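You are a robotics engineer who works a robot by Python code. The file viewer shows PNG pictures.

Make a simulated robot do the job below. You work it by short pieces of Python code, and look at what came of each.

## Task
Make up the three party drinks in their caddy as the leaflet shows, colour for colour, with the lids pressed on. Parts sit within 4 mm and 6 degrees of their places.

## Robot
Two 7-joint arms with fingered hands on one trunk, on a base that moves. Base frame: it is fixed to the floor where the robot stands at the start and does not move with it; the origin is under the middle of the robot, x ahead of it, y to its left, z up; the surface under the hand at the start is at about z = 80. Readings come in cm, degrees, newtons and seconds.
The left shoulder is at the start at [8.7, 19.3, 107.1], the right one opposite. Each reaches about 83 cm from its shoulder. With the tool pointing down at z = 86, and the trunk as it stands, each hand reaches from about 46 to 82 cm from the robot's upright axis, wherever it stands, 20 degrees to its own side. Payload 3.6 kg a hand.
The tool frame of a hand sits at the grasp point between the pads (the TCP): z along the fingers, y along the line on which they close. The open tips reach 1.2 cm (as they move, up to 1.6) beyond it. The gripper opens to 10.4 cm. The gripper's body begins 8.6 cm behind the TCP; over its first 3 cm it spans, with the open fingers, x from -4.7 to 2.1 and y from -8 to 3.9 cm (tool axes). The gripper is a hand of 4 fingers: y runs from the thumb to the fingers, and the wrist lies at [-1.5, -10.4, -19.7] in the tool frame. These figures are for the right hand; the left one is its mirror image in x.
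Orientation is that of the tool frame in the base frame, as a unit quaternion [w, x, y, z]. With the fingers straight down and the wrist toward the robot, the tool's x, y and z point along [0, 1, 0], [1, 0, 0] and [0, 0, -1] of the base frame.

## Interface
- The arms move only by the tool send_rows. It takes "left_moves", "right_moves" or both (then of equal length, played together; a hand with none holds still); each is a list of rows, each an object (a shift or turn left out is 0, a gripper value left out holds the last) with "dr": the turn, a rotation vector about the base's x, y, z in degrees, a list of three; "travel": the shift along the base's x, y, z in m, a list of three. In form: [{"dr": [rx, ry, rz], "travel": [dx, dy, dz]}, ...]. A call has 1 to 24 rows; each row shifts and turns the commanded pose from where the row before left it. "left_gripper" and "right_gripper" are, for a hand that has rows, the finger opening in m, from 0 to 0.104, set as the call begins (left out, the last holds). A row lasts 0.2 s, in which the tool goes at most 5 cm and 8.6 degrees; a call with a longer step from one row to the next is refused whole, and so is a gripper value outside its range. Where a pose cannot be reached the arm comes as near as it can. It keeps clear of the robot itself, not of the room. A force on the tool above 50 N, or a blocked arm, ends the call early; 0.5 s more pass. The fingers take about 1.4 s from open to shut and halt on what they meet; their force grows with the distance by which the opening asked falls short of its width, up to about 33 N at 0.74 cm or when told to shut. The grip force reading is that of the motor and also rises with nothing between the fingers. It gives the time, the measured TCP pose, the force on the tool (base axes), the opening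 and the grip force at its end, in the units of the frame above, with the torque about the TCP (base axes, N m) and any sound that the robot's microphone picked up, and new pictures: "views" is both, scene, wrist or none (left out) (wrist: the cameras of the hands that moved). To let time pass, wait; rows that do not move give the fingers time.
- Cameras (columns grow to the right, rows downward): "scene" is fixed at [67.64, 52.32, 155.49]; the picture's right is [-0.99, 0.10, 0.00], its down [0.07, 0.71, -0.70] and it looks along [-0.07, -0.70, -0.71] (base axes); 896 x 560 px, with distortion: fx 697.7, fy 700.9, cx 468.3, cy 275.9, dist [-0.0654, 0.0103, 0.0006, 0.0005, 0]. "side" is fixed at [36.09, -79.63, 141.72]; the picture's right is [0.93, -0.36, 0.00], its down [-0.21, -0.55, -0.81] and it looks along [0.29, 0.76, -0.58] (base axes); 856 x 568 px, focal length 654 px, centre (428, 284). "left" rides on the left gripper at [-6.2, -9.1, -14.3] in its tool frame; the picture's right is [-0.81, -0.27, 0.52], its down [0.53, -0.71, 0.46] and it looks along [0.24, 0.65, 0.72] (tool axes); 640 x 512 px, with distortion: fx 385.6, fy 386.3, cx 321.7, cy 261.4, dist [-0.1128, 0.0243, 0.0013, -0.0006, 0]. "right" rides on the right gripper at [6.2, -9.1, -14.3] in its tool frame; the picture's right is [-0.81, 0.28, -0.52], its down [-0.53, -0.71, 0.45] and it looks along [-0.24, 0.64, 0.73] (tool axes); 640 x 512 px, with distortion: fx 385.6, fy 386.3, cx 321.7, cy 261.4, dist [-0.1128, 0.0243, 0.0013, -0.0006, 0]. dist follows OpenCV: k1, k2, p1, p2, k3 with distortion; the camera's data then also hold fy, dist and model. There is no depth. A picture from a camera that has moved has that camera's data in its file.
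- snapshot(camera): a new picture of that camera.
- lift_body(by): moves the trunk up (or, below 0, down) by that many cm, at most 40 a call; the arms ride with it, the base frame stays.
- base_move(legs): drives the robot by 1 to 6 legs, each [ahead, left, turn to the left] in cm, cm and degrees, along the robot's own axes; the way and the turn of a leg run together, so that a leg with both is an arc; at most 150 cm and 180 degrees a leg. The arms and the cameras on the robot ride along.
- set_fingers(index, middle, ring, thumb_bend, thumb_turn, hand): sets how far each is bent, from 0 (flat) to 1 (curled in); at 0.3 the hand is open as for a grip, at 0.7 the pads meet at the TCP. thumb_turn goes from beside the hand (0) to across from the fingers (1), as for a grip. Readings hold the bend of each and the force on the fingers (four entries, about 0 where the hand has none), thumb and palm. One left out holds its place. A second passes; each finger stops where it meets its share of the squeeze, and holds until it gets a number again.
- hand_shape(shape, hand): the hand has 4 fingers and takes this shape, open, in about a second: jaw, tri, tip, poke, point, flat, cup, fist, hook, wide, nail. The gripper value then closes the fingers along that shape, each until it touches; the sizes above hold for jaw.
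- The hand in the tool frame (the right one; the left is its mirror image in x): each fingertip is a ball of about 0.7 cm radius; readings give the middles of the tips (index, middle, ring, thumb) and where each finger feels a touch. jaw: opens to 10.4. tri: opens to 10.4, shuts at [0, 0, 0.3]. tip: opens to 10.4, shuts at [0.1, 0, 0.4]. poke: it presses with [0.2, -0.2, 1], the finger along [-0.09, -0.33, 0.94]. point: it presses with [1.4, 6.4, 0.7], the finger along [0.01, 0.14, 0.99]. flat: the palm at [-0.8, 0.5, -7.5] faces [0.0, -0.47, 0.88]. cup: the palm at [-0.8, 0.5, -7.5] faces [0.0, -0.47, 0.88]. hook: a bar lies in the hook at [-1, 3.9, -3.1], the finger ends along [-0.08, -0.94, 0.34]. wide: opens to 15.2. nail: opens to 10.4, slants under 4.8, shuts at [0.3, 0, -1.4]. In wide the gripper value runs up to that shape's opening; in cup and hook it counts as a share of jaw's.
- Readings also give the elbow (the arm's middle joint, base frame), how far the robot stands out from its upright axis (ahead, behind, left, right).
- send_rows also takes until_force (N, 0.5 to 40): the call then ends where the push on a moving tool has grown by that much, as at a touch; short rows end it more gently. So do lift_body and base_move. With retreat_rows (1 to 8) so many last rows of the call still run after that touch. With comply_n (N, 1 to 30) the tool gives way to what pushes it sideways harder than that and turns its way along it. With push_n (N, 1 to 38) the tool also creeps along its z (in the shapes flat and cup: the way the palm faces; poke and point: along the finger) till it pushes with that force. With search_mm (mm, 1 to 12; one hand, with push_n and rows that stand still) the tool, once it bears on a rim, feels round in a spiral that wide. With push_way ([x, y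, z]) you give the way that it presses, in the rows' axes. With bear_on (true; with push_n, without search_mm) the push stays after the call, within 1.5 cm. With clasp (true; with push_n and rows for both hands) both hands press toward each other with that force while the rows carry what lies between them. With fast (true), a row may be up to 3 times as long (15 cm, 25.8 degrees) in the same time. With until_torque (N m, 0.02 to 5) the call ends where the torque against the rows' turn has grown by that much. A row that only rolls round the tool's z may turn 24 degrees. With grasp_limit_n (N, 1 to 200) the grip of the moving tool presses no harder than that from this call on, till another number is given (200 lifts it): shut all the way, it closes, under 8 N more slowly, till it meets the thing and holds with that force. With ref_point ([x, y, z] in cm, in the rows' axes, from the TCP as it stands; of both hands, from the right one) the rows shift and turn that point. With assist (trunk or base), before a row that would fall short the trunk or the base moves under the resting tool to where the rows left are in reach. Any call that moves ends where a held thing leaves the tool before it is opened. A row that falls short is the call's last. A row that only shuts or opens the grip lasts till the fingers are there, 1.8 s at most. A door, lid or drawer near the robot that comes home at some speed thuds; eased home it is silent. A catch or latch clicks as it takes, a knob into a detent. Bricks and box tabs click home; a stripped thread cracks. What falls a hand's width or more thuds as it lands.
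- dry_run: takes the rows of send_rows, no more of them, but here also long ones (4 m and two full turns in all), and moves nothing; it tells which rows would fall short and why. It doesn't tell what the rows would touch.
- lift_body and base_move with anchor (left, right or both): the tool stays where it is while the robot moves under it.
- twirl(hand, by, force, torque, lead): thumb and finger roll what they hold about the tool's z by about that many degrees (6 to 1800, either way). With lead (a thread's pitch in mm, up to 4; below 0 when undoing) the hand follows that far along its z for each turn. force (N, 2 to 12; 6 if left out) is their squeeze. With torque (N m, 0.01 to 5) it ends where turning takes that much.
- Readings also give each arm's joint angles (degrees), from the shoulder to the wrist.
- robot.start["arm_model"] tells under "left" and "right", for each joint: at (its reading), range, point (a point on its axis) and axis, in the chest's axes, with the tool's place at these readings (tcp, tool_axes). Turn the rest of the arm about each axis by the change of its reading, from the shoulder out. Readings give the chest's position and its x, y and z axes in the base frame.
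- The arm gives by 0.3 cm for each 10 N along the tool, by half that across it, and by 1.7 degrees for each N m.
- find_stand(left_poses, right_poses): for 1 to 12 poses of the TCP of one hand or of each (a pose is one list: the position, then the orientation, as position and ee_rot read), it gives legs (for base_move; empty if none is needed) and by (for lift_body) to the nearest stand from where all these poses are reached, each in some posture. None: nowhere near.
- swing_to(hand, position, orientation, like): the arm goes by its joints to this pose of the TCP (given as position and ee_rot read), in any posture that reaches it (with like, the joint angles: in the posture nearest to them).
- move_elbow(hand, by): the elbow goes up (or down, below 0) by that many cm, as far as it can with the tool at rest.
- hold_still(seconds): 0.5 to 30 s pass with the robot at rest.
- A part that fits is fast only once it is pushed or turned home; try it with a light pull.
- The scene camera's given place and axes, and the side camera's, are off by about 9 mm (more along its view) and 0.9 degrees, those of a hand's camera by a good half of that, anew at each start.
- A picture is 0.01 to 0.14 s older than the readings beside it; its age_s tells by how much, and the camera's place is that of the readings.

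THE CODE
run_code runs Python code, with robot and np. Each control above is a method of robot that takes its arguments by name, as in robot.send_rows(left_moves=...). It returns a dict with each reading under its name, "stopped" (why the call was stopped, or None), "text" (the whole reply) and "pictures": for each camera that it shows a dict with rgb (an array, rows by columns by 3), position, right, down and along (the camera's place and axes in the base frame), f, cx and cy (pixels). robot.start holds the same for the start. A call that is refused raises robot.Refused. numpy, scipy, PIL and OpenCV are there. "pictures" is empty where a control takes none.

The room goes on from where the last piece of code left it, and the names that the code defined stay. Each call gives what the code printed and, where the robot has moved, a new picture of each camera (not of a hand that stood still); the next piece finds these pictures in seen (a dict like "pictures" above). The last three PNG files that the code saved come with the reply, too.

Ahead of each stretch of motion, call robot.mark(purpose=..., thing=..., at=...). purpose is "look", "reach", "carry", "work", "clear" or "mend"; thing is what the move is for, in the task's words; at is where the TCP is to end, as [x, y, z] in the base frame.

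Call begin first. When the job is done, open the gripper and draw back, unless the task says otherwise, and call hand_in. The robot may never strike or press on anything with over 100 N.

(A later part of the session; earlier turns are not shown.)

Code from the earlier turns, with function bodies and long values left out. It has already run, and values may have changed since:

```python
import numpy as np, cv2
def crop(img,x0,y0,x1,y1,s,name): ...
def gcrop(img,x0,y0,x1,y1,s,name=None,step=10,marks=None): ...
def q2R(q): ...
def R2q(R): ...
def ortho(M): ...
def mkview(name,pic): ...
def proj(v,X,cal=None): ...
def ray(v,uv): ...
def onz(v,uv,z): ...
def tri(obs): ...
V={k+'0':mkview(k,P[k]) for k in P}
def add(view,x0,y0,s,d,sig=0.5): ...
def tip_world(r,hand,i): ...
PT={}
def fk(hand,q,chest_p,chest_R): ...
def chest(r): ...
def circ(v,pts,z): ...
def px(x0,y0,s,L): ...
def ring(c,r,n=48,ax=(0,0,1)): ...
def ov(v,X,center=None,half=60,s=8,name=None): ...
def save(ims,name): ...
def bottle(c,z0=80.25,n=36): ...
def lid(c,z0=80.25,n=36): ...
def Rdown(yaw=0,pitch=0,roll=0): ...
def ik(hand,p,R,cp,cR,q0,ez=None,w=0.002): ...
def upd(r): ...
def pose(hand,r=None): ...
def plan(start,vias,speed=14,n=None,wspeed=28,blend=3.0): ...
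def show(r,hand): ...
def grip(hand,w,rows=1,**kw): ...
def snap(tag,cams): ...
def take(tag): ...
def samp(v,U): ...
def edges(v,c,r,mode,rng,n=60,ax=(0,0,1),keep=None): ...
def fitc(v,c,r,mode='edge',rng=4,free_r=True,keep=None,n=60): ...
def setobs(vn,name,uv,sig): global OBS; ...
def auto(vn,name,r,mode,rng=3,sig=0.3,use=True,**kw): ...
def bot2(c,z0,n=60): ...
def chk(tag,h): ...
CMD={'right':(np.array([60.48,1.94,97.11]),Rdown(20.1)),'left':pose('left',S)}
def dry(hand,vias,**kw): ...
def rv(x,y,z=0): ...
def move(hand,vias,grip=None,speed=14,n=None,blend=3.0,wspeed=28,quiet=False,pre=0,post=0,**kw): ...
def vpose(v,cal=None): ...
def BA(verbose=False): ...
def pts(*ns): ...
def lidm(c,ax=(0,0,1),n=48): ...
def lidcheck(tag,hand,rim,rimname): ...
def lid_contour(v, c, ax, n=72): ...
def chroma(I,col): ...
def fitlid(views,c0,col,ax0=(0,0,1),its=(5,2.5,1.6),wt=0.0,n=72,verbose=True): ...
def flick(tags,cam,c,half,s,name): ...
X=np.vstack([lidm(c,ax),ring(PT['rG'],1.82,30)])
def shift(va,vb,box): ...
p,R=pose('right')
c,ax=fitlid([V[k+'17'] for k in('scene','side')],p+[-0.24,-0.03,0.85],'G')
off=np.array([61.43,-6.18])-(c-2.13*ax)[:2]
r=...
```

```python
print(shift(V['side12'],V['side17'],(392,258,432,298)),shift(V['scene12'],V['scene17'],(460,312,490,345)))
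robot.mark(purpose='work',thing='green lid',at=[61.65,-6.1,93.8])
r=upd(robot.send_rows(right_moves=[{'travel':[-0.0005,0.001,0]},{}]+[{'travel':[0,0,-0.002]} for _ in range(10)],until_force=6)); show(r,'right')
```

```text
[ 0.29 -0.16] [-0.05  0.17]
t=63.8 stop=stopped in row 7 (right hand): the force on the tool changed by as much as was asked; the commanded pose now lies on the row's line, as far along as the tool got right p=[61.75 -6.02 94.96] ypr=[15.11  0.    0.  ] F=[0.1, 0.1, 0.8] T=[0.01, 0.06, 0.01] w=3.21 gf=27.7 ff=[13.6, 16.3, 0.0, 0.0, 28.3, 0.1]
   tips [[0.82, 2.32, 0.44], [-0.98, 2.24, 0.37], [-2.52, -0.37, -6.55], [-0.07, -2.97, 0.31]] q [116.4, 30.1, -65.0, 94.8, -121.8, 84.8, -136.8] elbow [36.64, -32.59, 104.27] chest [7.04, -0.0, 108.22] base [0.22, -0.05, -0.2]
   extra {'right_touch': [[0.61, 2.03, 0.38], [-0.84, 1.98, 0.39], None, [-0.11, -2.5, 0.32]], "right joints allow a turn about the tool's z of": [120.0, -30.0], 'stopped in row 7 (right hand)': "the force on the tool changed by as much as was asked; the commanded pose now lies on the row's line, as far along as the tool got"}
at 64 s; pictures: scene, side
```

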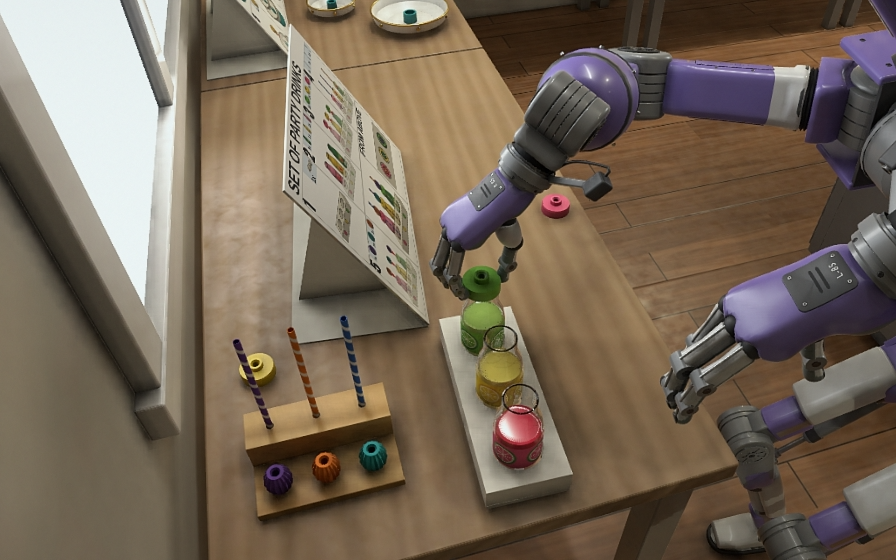

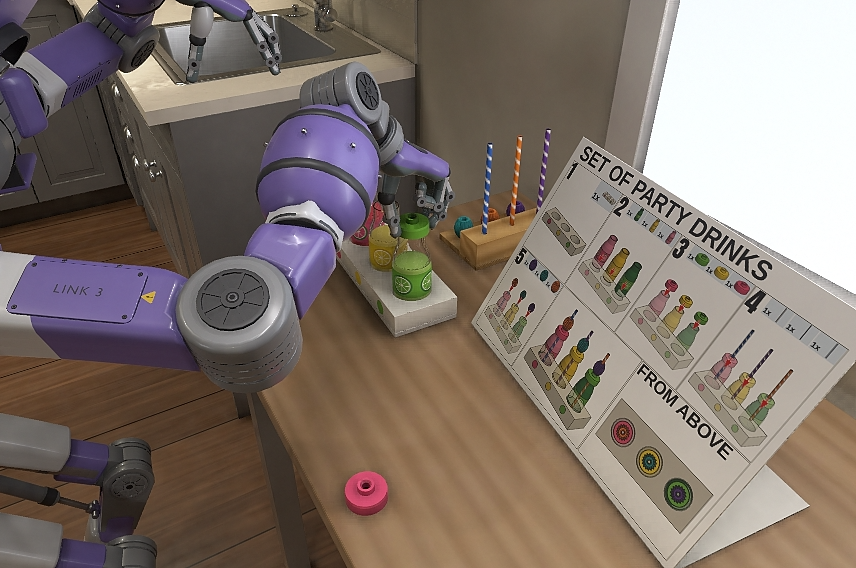

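```python
snap('18',['scene','side','right'])
p,R=pose('right')
c,ax=fitlid([V[k+'18'] for k in('scene','side')],p+[-0.24,-0.03,0.85],'G'); fitlid([V['right18']],c,'G',ax)
print(shift(V['side12'],V['side18'],(392,258,432,298)),shift(V['scene12'],V['scene18'],(460,312,490,345)))
for t in ('12','13','16','17','18'):
    for n in('rY','rP'): auto('right'+t,n,1.82,'ridge',rng=4,use=False)
X=np.vstack([lidm(c,ax),ring(PT['rG'],1.82,30)])
save([ov(V['scene18'],X,half=32,s=9),ov(V['side18'],X,half=32,s=9),ov(V['right18'],X,half=72,s=4)],'a.png')
gcrop(V['right1']['rgb'],170,0,460,330,4,'b.png');
```

```text
collar [61.55 -6.1  95.84] bottom [61.59 -6.16 93.71] tilt deg [-1.16  1.74] n 116 med 0.2
collar [61.33 -6.04 96.29] bottom [61.3  -6.06 94.16] tilt deg [0.93 0.36] n 99 med 0.09
[ 0.15 -0.26] [-0.1   0.29]
right12 rY d [-0.03 -0.02] r 1.836 n 59 med 0.19
right12 rP d [-0.02  0.01] r 1.835 n 45 med 0.2
right13 rY d [ 0.11 -0.  ] r 1.848 n 57 med 0.2
right13 rP d [0.1  0.06] r 1.842 n 44 med 0.23
right16 rY d [0.02 0.09] r 1.846 n 56 med 0.19
right16 rP d [0.02 0.13] r 1.842 n 44 med 0.21
right17 rY d [-0.04  0.02] r 1.838 n 56 med 0.2
right17 rP d [-0.03  0.05] r 1.841 n 40 med 0.2
right18 rY d [-0. -0.] r 1.84 n 57 med 0.19
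right18 rP d [0.01 0.04] r 1.838 n 41 med 0.18
at 64 s; pictures: a.png, b.png
```

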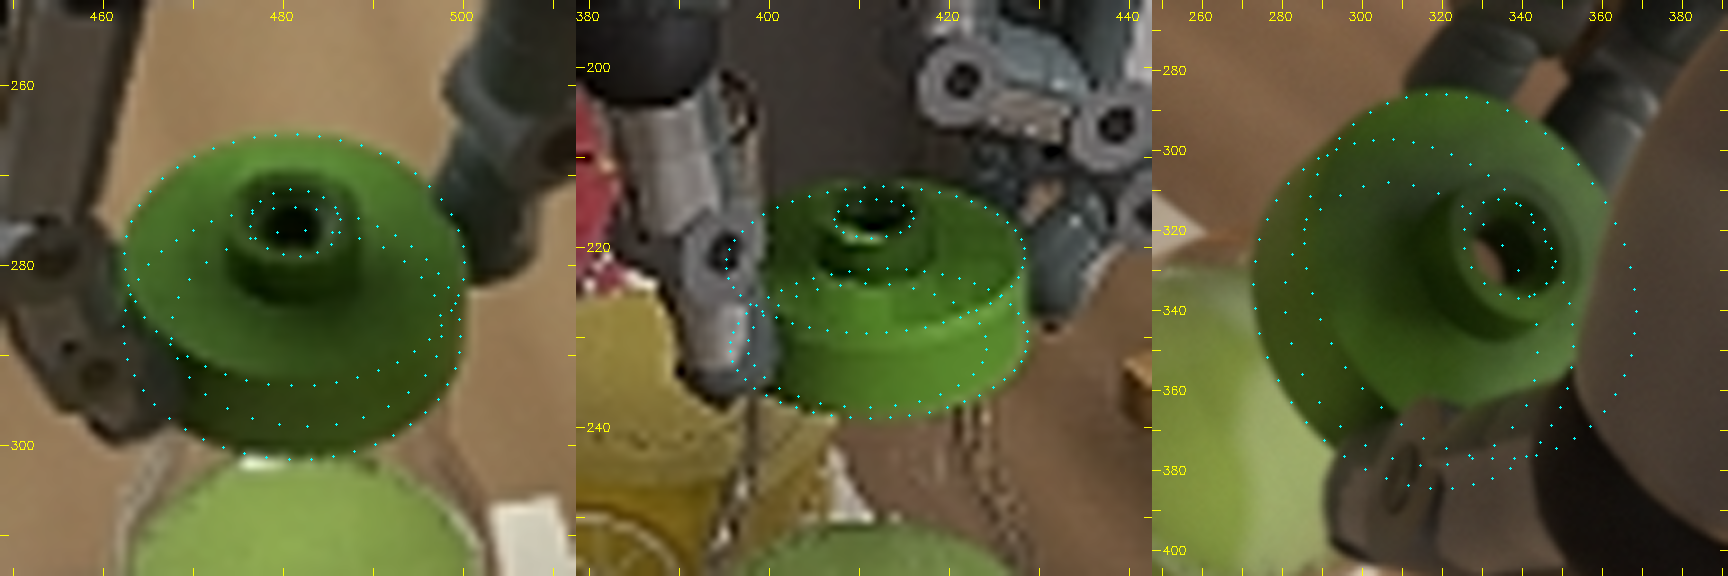

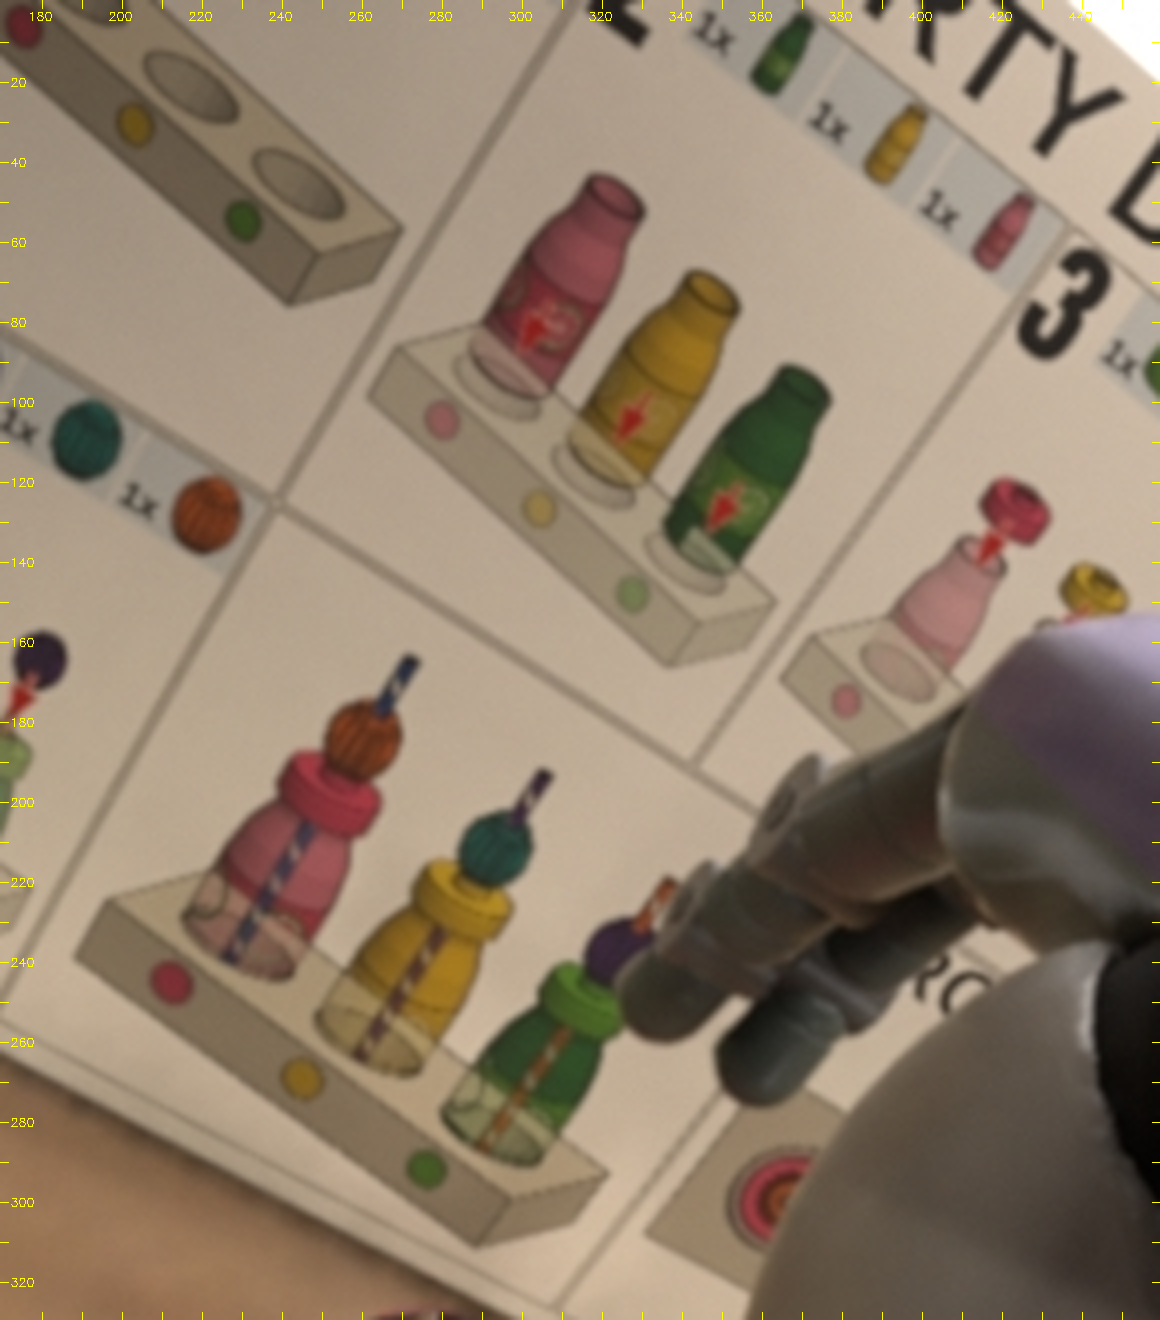

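```python
robot.mark(purpose='mend',thing='green lid',at=[61.6,-6.05,94.95])
r=upd(robot.send_rows(right_moves=[{'travel':[-0.0005,0,0]} for _ in range(3)]+[{},{},{},{}])); show(r,'right')
def lidnow(tag,hand='right',col='G',off=[-0.2,-0.05,0.85]):
    snap(tag,['scene','side',hand]); p,R=pose(hand)
    c,ax=fitlid([V[k+tag] for k in('scene','side')],p+off,col); fitlid([V[hand+tag]],c,col,ax); return c,ax
c,ax=lidnow('19')
print(shift(V['side12'],V['side19'],(392,258,432,298)),shift(V['scene12'],V['scene19'],(460,312,490,345)))
```

```text
t=65.3 stop=None right p=[61.38 -5.89 94.87] ypr=[15.11  0.    0.  ] F=[0.6, -0.6, 3.4] T=[0.0, 0.08, -0.04] w=3.21 gf=27.4 ff=[13.7, 16.4, 0.1, 0.0, 28.1, 0.0]
   tips [[0.82, 2.32, 0.44], [-0.98, 2.24, 0.37], [-2.52, -0.37, -6.55], [-0.07, -2.97, 0.31]] q [116.3, 30.3, -65.0, 95.5, -121.8, 85.0, -136.4] elbow [36.69, -32.84, 104.64] chest [7.05, -0.0, 108.22] base [0.22, -0.05, -0.2]
   extra {'left_mean force': [0.03, 0.11, -0.15], 'right_mean force': [0.27, -0.21, 2.75], 'right_touch': [[0.68, 2.02, 0.4], [-0.77, 1.94, 0.42], None, [-0.15, -2.5, 0.38]], "right joints allow a turn about the tool's z of": [120.0, -30.0]}
collar [61.29 -6.11 95.86] bottom [61.32 -6.16 93.73] tilt deg [-0.81  1.34] n 119 med 0.18
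collar [61.15 -6.05 96.26] bottom [61.12 -6.09 94.13] tilt deg [0.94 1.23] n 99 med 0.09
[-0.29 -0.13] [ 0.69 -0.28]
at 65 s; pictures: scene, side
```

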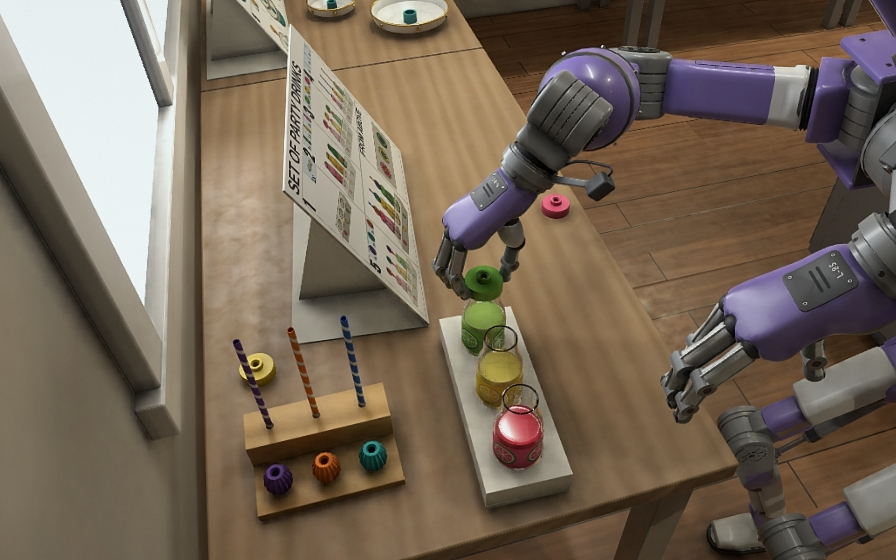

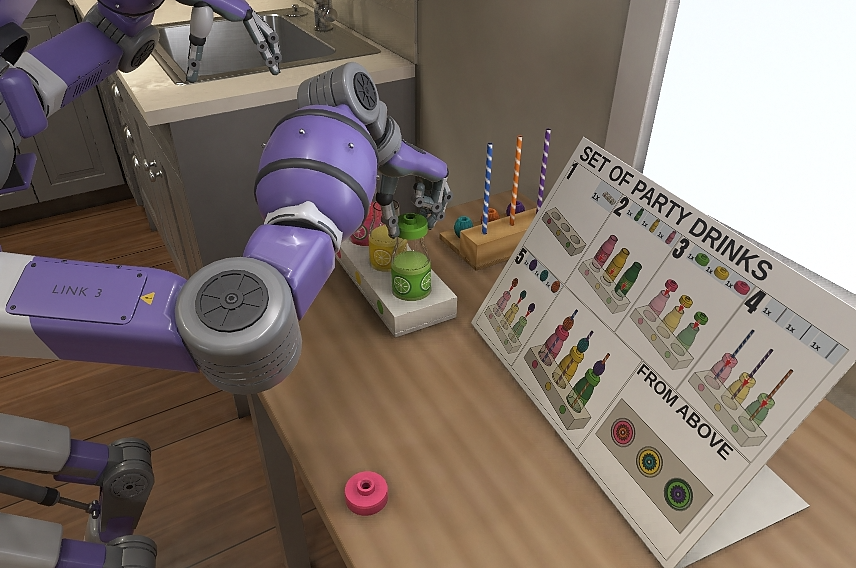

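```python
robot.mark(purpose='work',thing='green lid',at=[61.4,-6.05,94.9])
r=upd(robot.send_rows(right_moves=[{'dr':[0,a,0],'travel':[0,0,0]} for a in(1,2,2.5,1.5)]+[{},{},{}])); show(r,'right')
c,ax=lidnow('20',off=[-0.1,-0.1,0.85])
print(shift(V['side12'],V['side20'],(392,258,432,298)),shift(V['scene12'],V['scene20'],(460,312,490,345)))
flick(['18','19','20'],'side',[61.4,-6.2,92],32,8,'b.png')
```

```text
t=67.0 stop=None right p=[61.46 -6.05 94.94] ypr=[15.14  6.53  1.36] F=[-0.1, -0.5, -1.1] T=[0.0, -0.01, 0.01] w=3.17 gf=27.4 ff=[15.7, 18.7, 0.0, 0.0, 28.6, 0.0]
   tips [[0.82, 2.32, 0.44], [-0.69, 2.24, 0.36], [-2.52, -0.37, -6.55], [-0.11, -3.0, 0.22]] q [117.9, 27.6, -64.7, 88.3, -116.2, 88.2, -140.0] elbow [37.57, -31.38, 105.07] chest [7.06, -0.0, 108.22] base [0.22, -0.05, -0.2]
   extra {'left_mean force': [-0.5, -0.1, -0.13], 'right_mean force': [0.68, -0.11, -0.05], 'right_touch': [[0.54, 1.88, 0.47], [-0.65, 1.89, 0.36], None, [-0.05, -2.57, 0.25]], "right joints allow a turn about the tool's z of": [110.0, -20.0]}
collar [61.24 -6.18 95.82] bottom [61.09 -6.21 93.7 ] tilt deg [4.28 0.64] n 115 med 0.26
collar [61.01 -6.09 96.32] bottom [60.74 -6.12 94.21] tilt deg [7.08 1.  ] n 89 med 0.07
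[-0.75 -0.21] [ 0.88 -0.44]
at 67 s; pictures: scene, right, side, b.png
```

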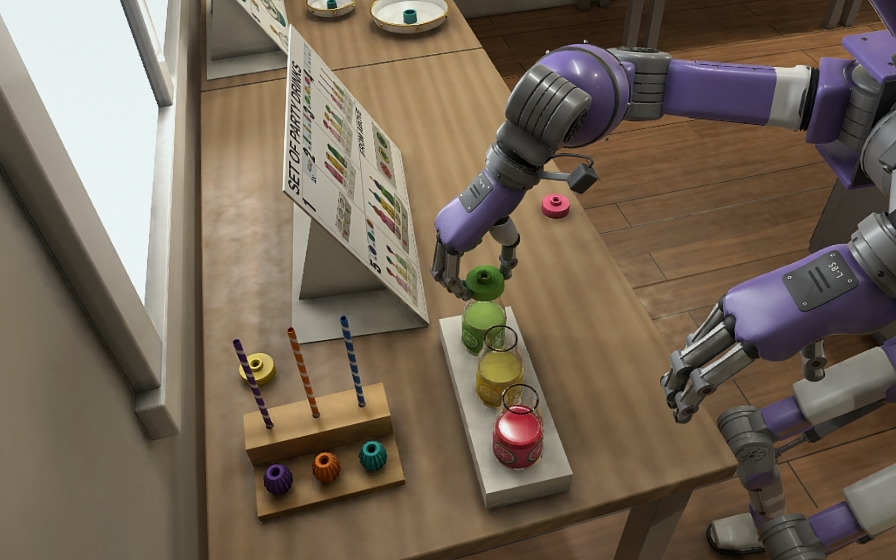

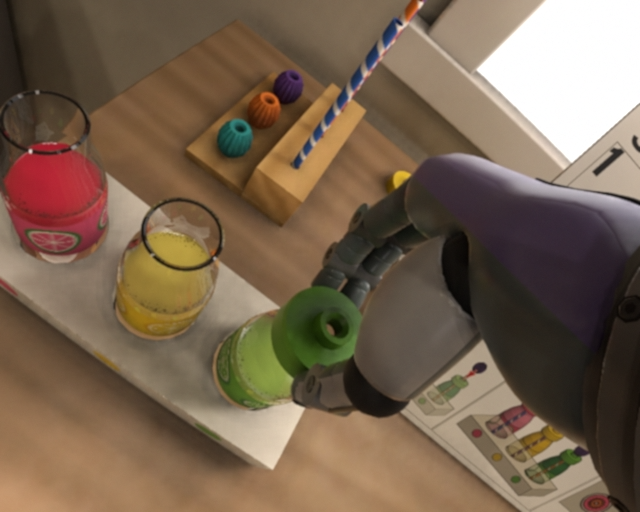

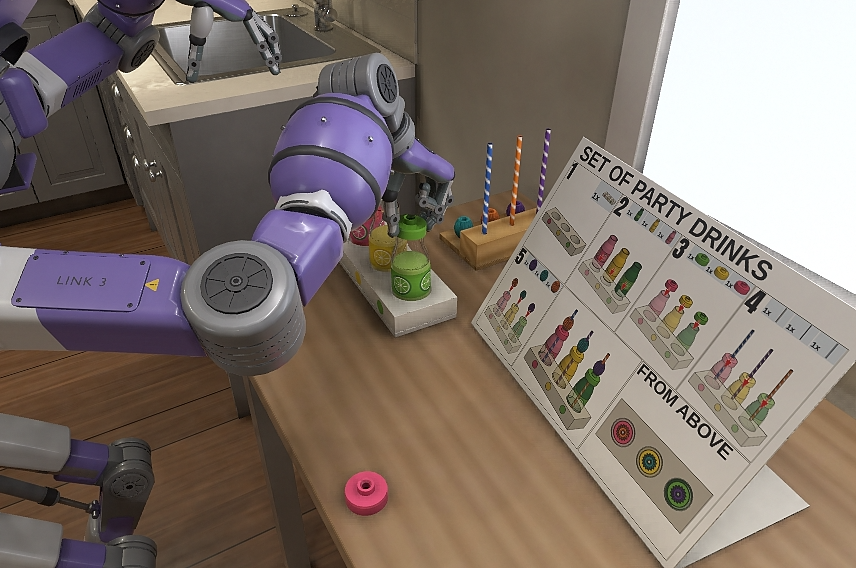

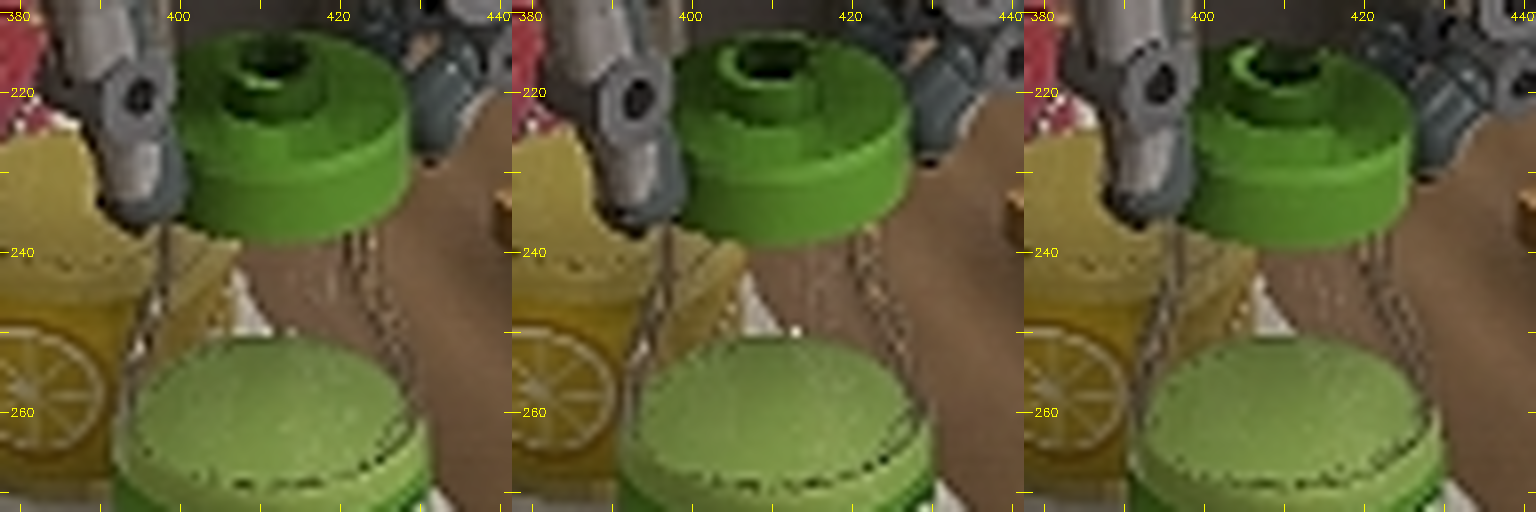

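```python
robot.mark(purpose='work',thing='green lid',at=[61.55,-6.05,93.8])
rows=[{'dr':[0,-a,0],'travel':[0,0,-0.0004]} for a in(1.2,1.8,1.8,1.4,0.8)]+[{'travel':[0.0006 if i<4 else 0,0,-0.002]} for i in range(9)]
r=upd(robot.send_rows(right_moves=rows,ref_point=[1.8,0,-1.45],until_force=6)); show(r,'right')
print([l for l in r['text'].split('\n') if not l.startswith(('left','right_','chest'))])
```

```text
t=70.0 stop=stopped in row 12 (right hand): the force on the tool changed by as much as was asked; the commanded pose now lies on the row's line, as far along as the tool got right p=[61.54 -6.12 93.83] ypr=[14.95 -0.21 -0.27] F=[0.0, -0.4, 1.0] T=[0.02, 0.04, 0.02] w=3.17 gf=27.7 ff=[14.0, 15.8, 0.0, 0.0, 27.3, 0.1]
   tips [[0.71, 2.32, 0.43], [-1.0, 2.25, 0.27], [-2.52, -0.37, -6.55], [-0.11, -3.0, 0.22]] q [115.3, 30.7, -65.9, 96.0, -122.8, 83.9, -136.0] elbow [36.92, -33.07, 103.87] chest [7.04, -0.0, 108.22] base [0.22, -0.05, -0.2]
   extra {'right_touch': [[0.59, 1.87, 0.35], [-0.8, 1.82, 0.36], None, [-0.1, -2.59, 0.34]], "right joints allow a turn about the tool's z of": [120.0, -30.0], 'stopped in row 12 (right hand)': "the force on the tool changed by as much as was asked; the commanded pose now lies on the row's line, as far along as the tool got"}
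['time: 70.0', "right joints allow a turn about the tool's z of: [120.0, -30.0]", 'trunk travel left (down, up): [-30.0, 23.6]', 'robot x, y, heading: [0.22, -0.05, -0.2]', 'stands out: [67.8, 28.4, 51.4, 40.3]', "stopped in row 12 (right hand): the force on the tool changed by as much as was asked; the commanded pose now lies on the row's line, as far along as the tool got"]
at 70 s; pictures: scene, right, side
```

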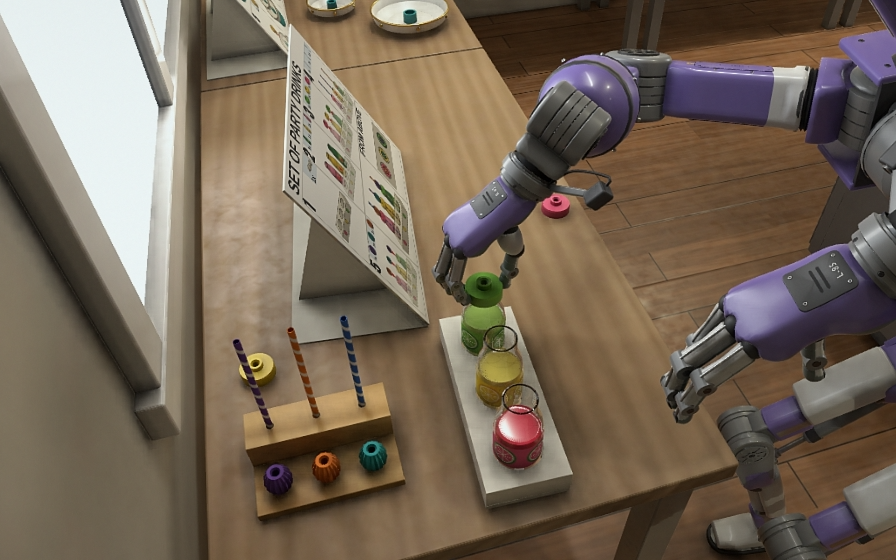

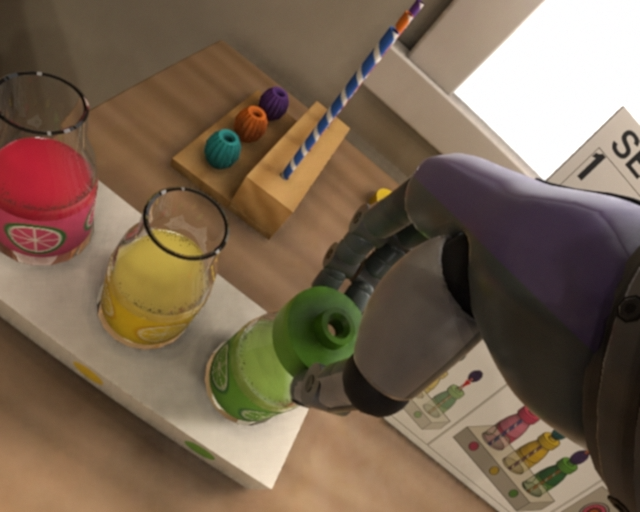

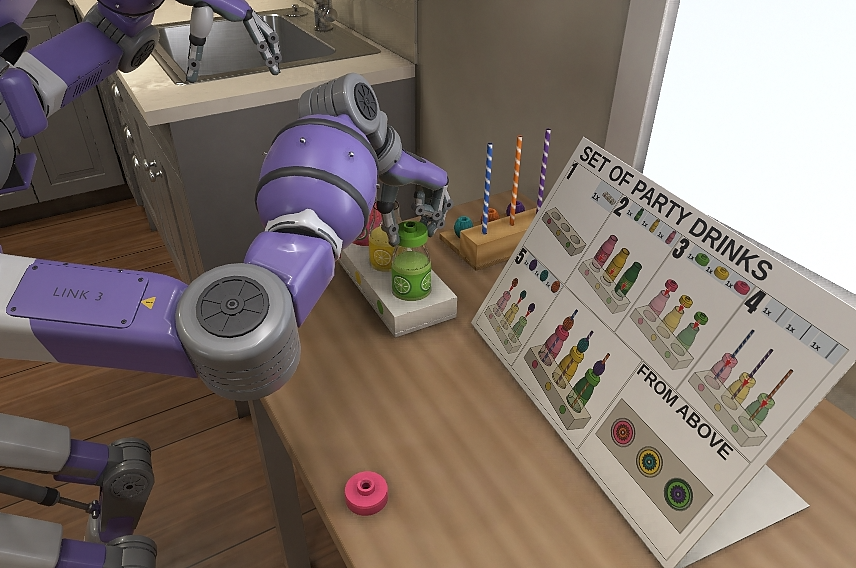

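```python
take('21')
def rest(r): print([l for l in r['text'].split('\n') if not l.startswith(('left','right','chest','trunk','robot x','stands','time'))])
r=upd(robot.send_rows(right_moves=[{} for _ in range(9)],push_n=28)); show(r,'right'); rest(r)
p,R=pose('right')
fitlid([V[k+'21'] for k in('scene','side')],np.array([61.3,-6.15,94.7]),'G')
c,ax=lidnow('22',off=[-0.35,-0.05,0.95])
```

```text
t=71.9 stop=None right p=[61.66 -6.06 93.39] ypr=[15.12 -1.19 -0.24] F=[-1.1, -3.2, 28.5] T=[-0.08, 0.1, -0.02] w=3.23 gf=28.2 ff=[12.9, 15.8, 0.0, 0.1, 30.9, 0.1]
   tips [[0.89, 2.2, 0.41], [-1.05, 2.06, 0.29], [-2.52, -0.37, -6.55], [-0.11, -3.0, 0.22]] q [114.6, 30.9, -66.1, 96.3, -124.0, 82.7, -135.6] elbow [36.49, -33.13, 103.84] chest [6.69, 0.09, 108.17] base [0.22, -0.05, -0.2]
   extra {'left_mean force': [0.0, 0.08, 0.14], 'right_mean force': [-0.91, -2.11, 21.27], 'right_touch': [[0.69, 1.77, 0.4], [-0.95, 1.79, 0.32], None, [-0.09, -2.59, 0.26]], "right joints allow a turn about the tool's z of": [120.0, -30.0], 'heard': 'snap'}
['heard: snap']
collar [61.25 -6.2  94.69] bottom [61.31 -6.22 92.56] tilt deg [-1.54  0.55] n 119 med 0.27
collar [61.34 -6.15 94.67] bottom [61.38 -6.17 92.54] tilt deg [-1.02  0.55] n 117 med 0.24
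collar [61.2  -6.2  94.99] bottom [61.15 -6.2  92.86] tilt deg [1.38 0.02] n 105 med 0.14
at 72 s; pictures: scene, right, side
```

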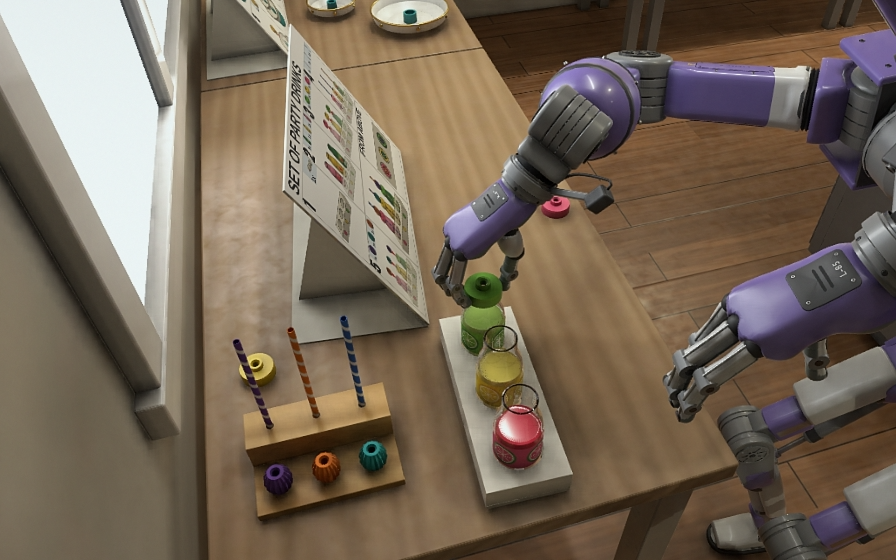

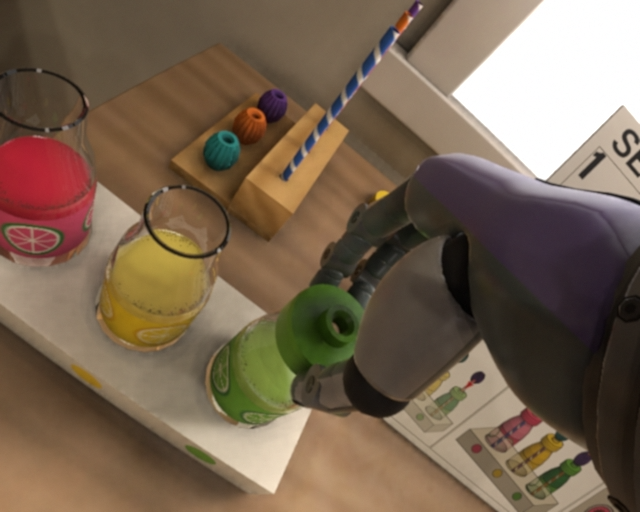

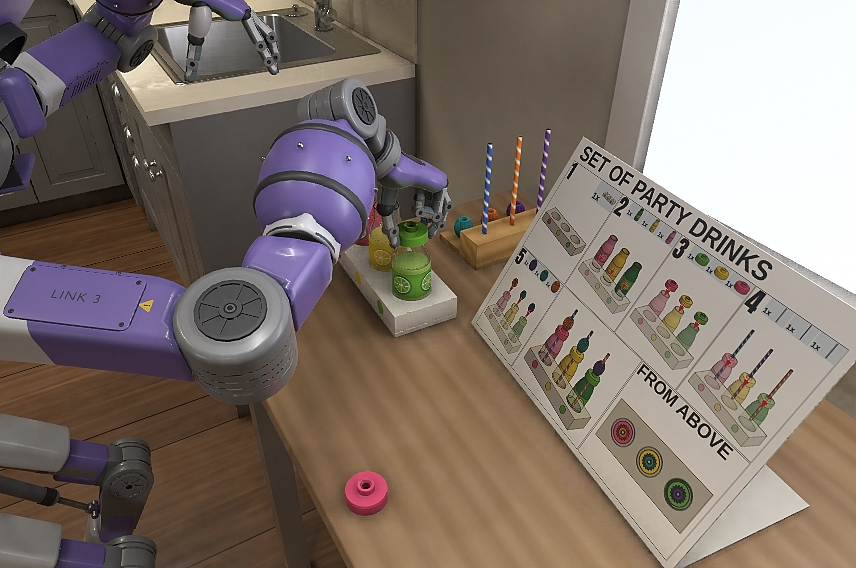

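```python
def unload(hand,cm):
    r=upd(robot.send_rows(**{hand+'_moves':[{'travel':[0,0,cm/100*k]} for k in(.3,.4,.3)]+[{}]})); show(r,hand); return r
def sync(hand,R=None):
    p,Rm=pose(hand); CMD[hand]=(p,Rm if R is None else R)
robot.mark(purpose='clear',thing='green lid',at=[61.5,-6.1,98.5])
r=unload('right',1.6)
r=grip('right',6.6)
sync('right')
p=CMD['right'][0]; g=PT['lidP']
vias=[((p[0],p[1],99),Rdown(15)),((55,-17,99),Rdown(5)),((g[0]+.1,g[1],89),Rdown(-15)),((g[0]+.1,g[1],84),Rdown(-15))]
dry('right',vias+[((g[0],g[1],81.3),Rdown(-15))])
robot.mark(purpose='reach',thing='pink lid',at=[g[0],g[1],81.3])
r=move('right',vias,speed=15,blend=3,post=1)
```

```text
t=72.8 stop=None right p=[61.46 -6.01 93.59] ypr=[15.12 -0.53 -0.32] F=[0.3, 0.6, 5.4] T=[0.05, -0.09, 0.0] w=3.17 gf=27.9 ff=[13.2, 14.0, 0.1, 0.1, 26.6, 0.0]
   tips [[0.89, 2.2, 0.41], [-1.12, 2.16, 0.32], [-2.52, -0.37, -6.55], [-0.11, -3.0, 0.22]] q [115.2, 30.8, -66.1, 96.1, -123.0, 83.5, -135.8] elbow [36.59, -33.09, 103.71] chest [6.98, -0.09, 108.27] base [0.22, -0.05, -0.2]
   extra {'right_touch': [[0.68, 1.84, 0.38], [-0.88, 1.83, 0.27], None, [-0.01, -2.64, 0.28]], "right joints allow a turn about the tool's z of": [120.0, -30.0]}
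t=74.7 stop=None right p=[61.45 -6.03 93.6 ] ypr=[15.12 -0.53 -0.32] F=[-0.7, 0.1, -0.4] T=[0.01, -0.03, 0.0] w=6.5 gf=0.2 ff=[0.0, 0.0, 0.1, 0.1, 0.0, 0.0]
   tips [[0.88, 4.03, 0.39], [-0.92, 3.95, 0.31], [-2.47, -0.7, -5.57], [0.05, -4.06, 0.3]] q [115.2, 30.9, -66.1, 96.2, -123.0, 83.5, -135.8] elbow [36.43, -33.16, 103.81] chest [7.0, -0.11, 108.28] base [0.22, -0.05, -0.2]
   extra {'left_mean force': [-0.01, -0.09, 0.07], 'right_mean force': [0.43, -0.03, 0.6], "right joints allow a turn about the tool's z of": [120.0, -30.0]}
every row is in reach
right fingertips at the last pose, as now bent (base frame): [[50.1, -35.8, 80.6], [49.7, -37.6, 80.6], [44.7, -37.9, 86.7], [42.1, -34.6, 80.8]]
t=78.7 stop=None right p=[ 46.25 -35.57  83.82] ypr=[-15.11   0.2    0.3 ] F=[-1.0, 0.3, -0.3] T=[0.02, -0.02, 0.0] w=6.54 gf=0.0 ff=[0.0, 0.0, 0.0, 0.1, 0.0, 0.0]
   tips [[0.88, 4.03, 0.39], [-0.92, 3.95, 0.31], [-2.58, -0.72, -5.52], [0.05, -4.06, 0.3]] q [91.0, 89.3, -63.6, 128.7, -127.0, 65.1, -116.5] elbow [12.08, -50.39, 106.25] chest [7.0, -0.11, 108.28] base [0.22, -0.05, -0.2]
   extra {"right joints allow a turn about the tool's z of": [310.0, -30.0]}
   cmd [ 46.   -35.62  84.  ]
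at 79 s; pictures: scene, right, side
```

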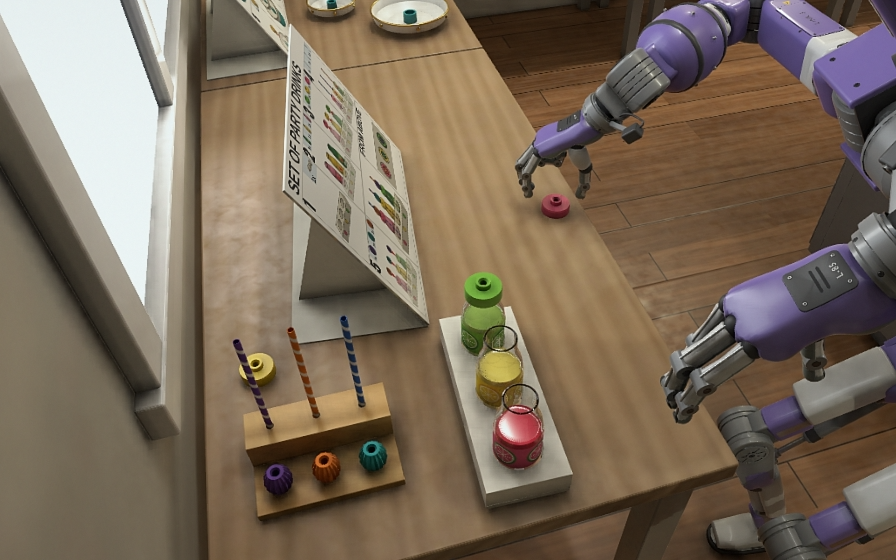

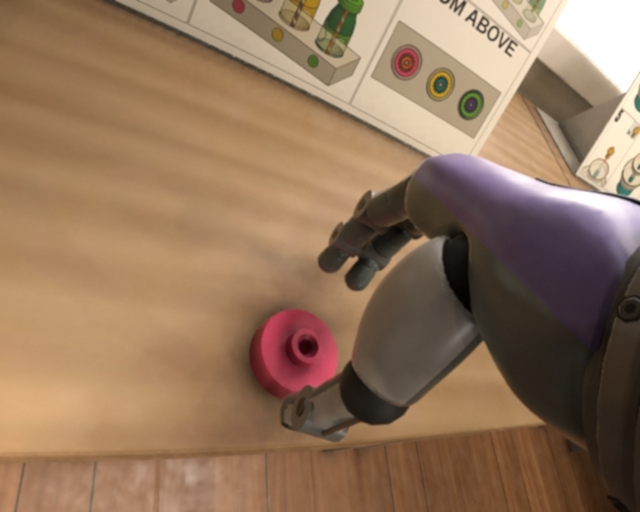

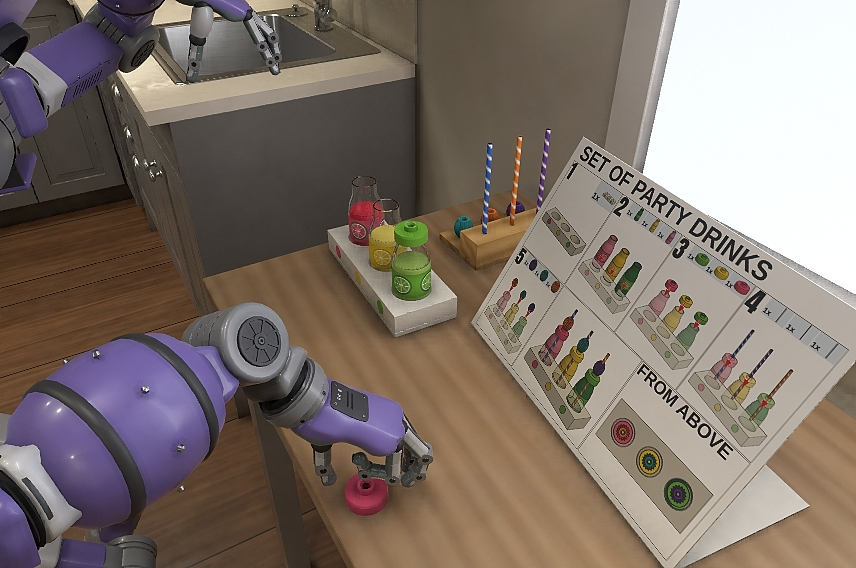

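```python
take('23')
C,rr,uv,n,m=fitc(V['right23'],PT['lidP'],0.61,'up',6); print(C,rr,n,m,PT['lidP'])
for vn in('scene23','side23'): auto(vn,'rP',1.82,'ridge',rng=2,use=False); auto(vn,'rY',1.82,'ridge',rng=2,use=False)
assert np.linalg.norm(C-PT['lidP'])<0.4 and n>45
sync('right',Rdown(-15.1,0.2,0.2))
t=C+Rdown(-15)@np.array([0,0.15,0]); t[2]=81.2
r=move('right',[(t,Rdown(-15))],speed=4,until_force=5,post=1)
r=grip('right',0,rows=2,grasp_limit_n=27)
snap('24',['right']); p,R=pose('right')
C,rr,uv,n,m=fitc(V['right24'],PT['lidP'],0.61,'up',6); print(C,rr,uv,n,m,'in tool',R.T@(C-p))
```

```text
[ 46.05 -35.62  82.08] 0.6049880767342609 58 0.19339684552444383 [ 45.9  -35.62  82.08]
scene23 rP d [-0.  0.] r 1.805 n 60 med 0.19
scene23 rY d [ 0. -0.] r 1.816 n 54 med 0.2
side23 rP d [ 0.01 -0.01] r 1.81 n 45 med 0.19
side23 rY d [-0.01 -0.01] r 1.805 n 36 med 0.2
t=80.5 stop=None right p=[ 46.09 -35.69  81.17] ypr=[-15.11  -0.02  -0.16] F=[0.1, 0.0, 0.5] T=[0.01, -0.08, 0.02] w=6.53 gf=0.0 ff=[0.7, 0.0, 0.0, 0.0, 0.1, 0.0]
   tips [[0.88, 4.03, 0.39], [-0.92, 3.95, 0.31], [-2.58, -0.72, -5.52], [0.05, -4.06, 0.3]] q [87.7, 88.6, -65.9, 128.0, -132.3, 62.2, -113.8] elbow [12.17, -50.38, 105.7] chest [6.99, -0.11, 108.28] base [0.22, -0.05, -0.2]
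   extra {'right_touch': [[1.35, 4.35, 1.26], None, None, None], "right joints allow a turn about the tool's z of": [310.0, -30.0]}
   cmd [ 46.19 -35.66  81.2 ]
t=82.6 stop=None right p=[ 46.11 -35.69  81.2 ] ypr=[-15.11  -0.02  -0.16] F=[0.4, -0.2, 0.7] T=[0.04, -0.04, -0.04] w=3.43 gf=27.1 ff=[14.5, 11.7, 0.1, 0.1, 25.3, 0.1]
   tips [[0.88, 2.61, 0.37], [-0.82, 2.44, 0.34], [-2.48, -0.67, -6.1], [0.05, -2.77, 0.25]] q [87.7, 88.7, -65.9, 128.0, -132.3, 62.2, -113.8] elbow [12.17, -50.38, 105.7] chest [6.99, -0.1, 108.28] base [0.22, -0.05, -0.2]
   extra {'left_mean force': [-0.24, 0.07, 0.05], 'right_mean force': [0.74, 0.0, 1.38], 'right_touch': [[0.96, 2.34, 0.49], [-0.79, 2.03, 0.27], None, [0.09, -2.19, 0.34]], "right joints allow a turn about the tool's z of": [310.0, -30.0]}
[ 46.34 -35.68  82.08] 0.6103386457380079 [335.97 316.33] 47 0.17017519400411873 in tool [ 0.07  0.22 -0.88]
at 83 s; pictures: scene, right, side
```

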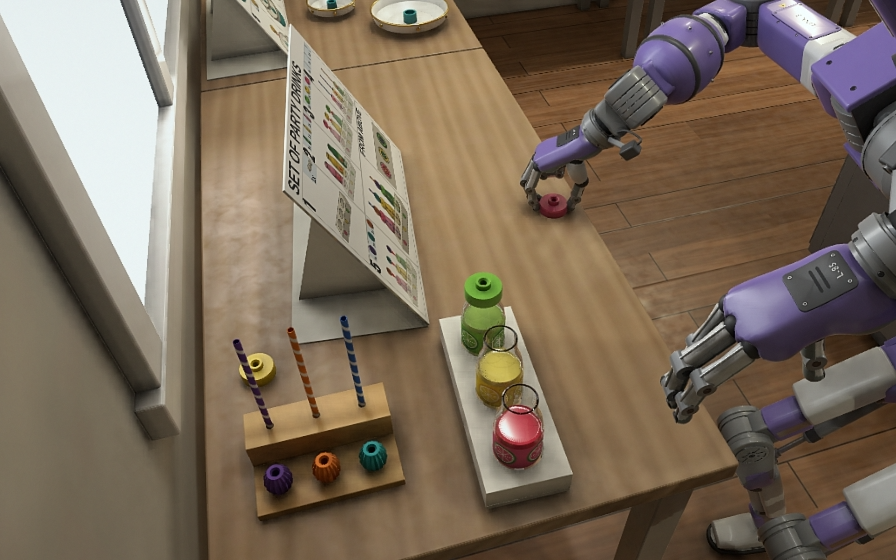

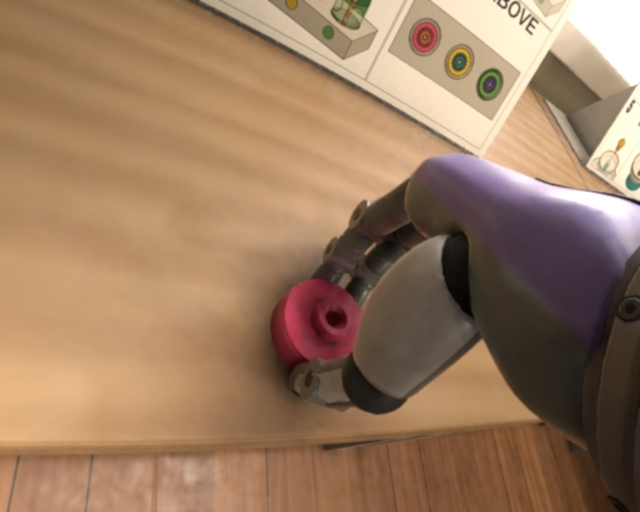

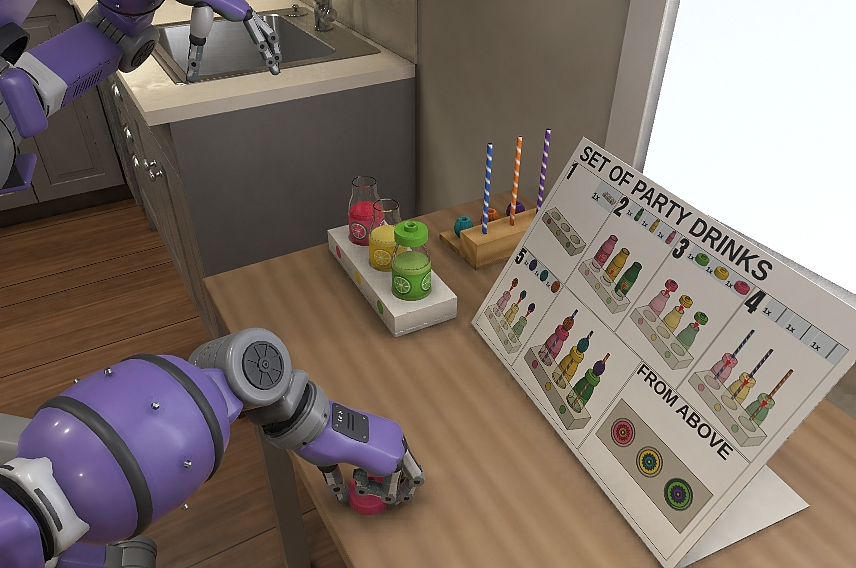

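```python
def tcp_for(B,R,bt): return np.array(B)-R@np.array(bt)
bt=np.array([0.07,0.12,1.25]); yaw=20; u=np.array([np.cos(np.radians(yaw)),np.sin(np.radians(yaw)),0])
Rh=Rdown(yaw,12); B=PT['rP']+0.45*u; B[2]=93.75+1.1
t=tcp_for(B,Rh,bt); p=CMD['right'][0]
vias=[((p[0],p[1],87),Rdown(-15)),((51,-18,98.5),Rdown(0,4)),((t[0]-1,t[1]-3,98.5),Rh),(t,Rh)]
dry('right',vias)
robot.mark(purpose='carry',thing='pink lid',at=[float(PT['rP'][0]),float(PT['rP'][1]),93.8])
r=move('right',vias,speed=15,blend=3,post=0)
r=upd(robot.hold_still(seconds=0.5)); show(r,'right')
snap('25',['scene','side','right']); p,R=pose('right')
c0=p+R@np.array([0.07,0.15,-0.88])
c,ax=fitlid([V[k+'25'] for k in('scene','side')],c0,'P',-R[:,2]); fitlid([V['right25']],c,'P',ax); print('pred',c0,p+R@bt,'want',B)
X=np.vstack([lidm(c,ax),ring(PT['rP'],1.82,30)])
save([ov(V['scene25'],X,half=32,s=9),ov(V['side25'],X,half=32,s=9),ov(V['right25'],X,half=72,s=4)],'a.png')
```

```text
every row is in reach
right fingertips at the last pose, as now bent (base frame): [[61.9, 12.0, 95.2], [62.3, 10.2, 95.3], [61.3, 8.2, 102.2], [57.3, 9.4, 96.4]]
t=87.3 stop=None right p=[59.75 10.19 95.96] ypr=[19.99 12.14 -0.09] F=[-0.2, -0.4, -0.5] T=[0.01, -0.01, 0.02] w=3.37 gf=27.2 ff=[13.6, 11.5, 0.0, 0.1, 25.4, 0.0]
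   tips [[0.88, 2.61, 0.37], [-0.85, 2.44, 0.33], [-2.49, -0.32, -6.58], [0.05, -2.77, 0.25]] q [125.3, 0.1, -69.7, 64.8, -114.9, 90.1, -139.3] elbow [39.72, -16.72, 108.67] chest [7.01, -0.1, 108.22] base [0.22, -0.05, -0.2]
   extra {'right_touch': [[0.87, 2.21, 0.41], [-0.74, 1.98, 0.26], None, [0.01, -2.27, 0.36]], "right joints allow a turn about the tool's z of": [50.0, -20.0]}
   cmd [59.91 10.43 96.1 ]
t=87.8 stop=None right p=[59.74 10.18 95.98] ypr=[19.97 11.94  0.04] F=[-0.3, 0.1, -0.5] T=[0.02, -0.01, -0.01] w=3.34 gf=27.1 ff=[13.5, 11.8, 0.0, 0.1, 25.6, 0.0]
   tips [[0.88, 2.61, 0.37], [-0.85, 2.44, 0.33], [-2.49, -0.32, -6.58], [-0.1, -2.72, 0.32]] q [125.3, 0.2, -69.7, 65.0, -115.0, 90.0, -139.1] elbow [39.49, -16.79, 108.65] chest [7.01, -0.11, 108.22] base [0.22, -0.05, -0.2]
   extra {'left_mean force': [-0.17, -0.18, -0.06], 'right_mean force': [0.19, -0.01, 0.41], 'right_touch': [[0.93, 2.2, 0.45], [-0.78, 2.08, 0.34], None, [-0.02, -2.22, 0.39]]}
collar [59.98 10.44 96.85] bottom [59.6  10.27 94.76] tilt deg [10.47  4.59] n 108 med 0.23
collar [59.75 10.28 97.05] bottom [59.52 10.86 95.02] tilt deg [  6.55 -16.32] n 76 med 0.24
pred [60.03 10.36 96.81] [59.58 10.2  94.73] want [59.76 10.45 94.85]
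at 88 s; pictures: scene, right, side, a.png
```

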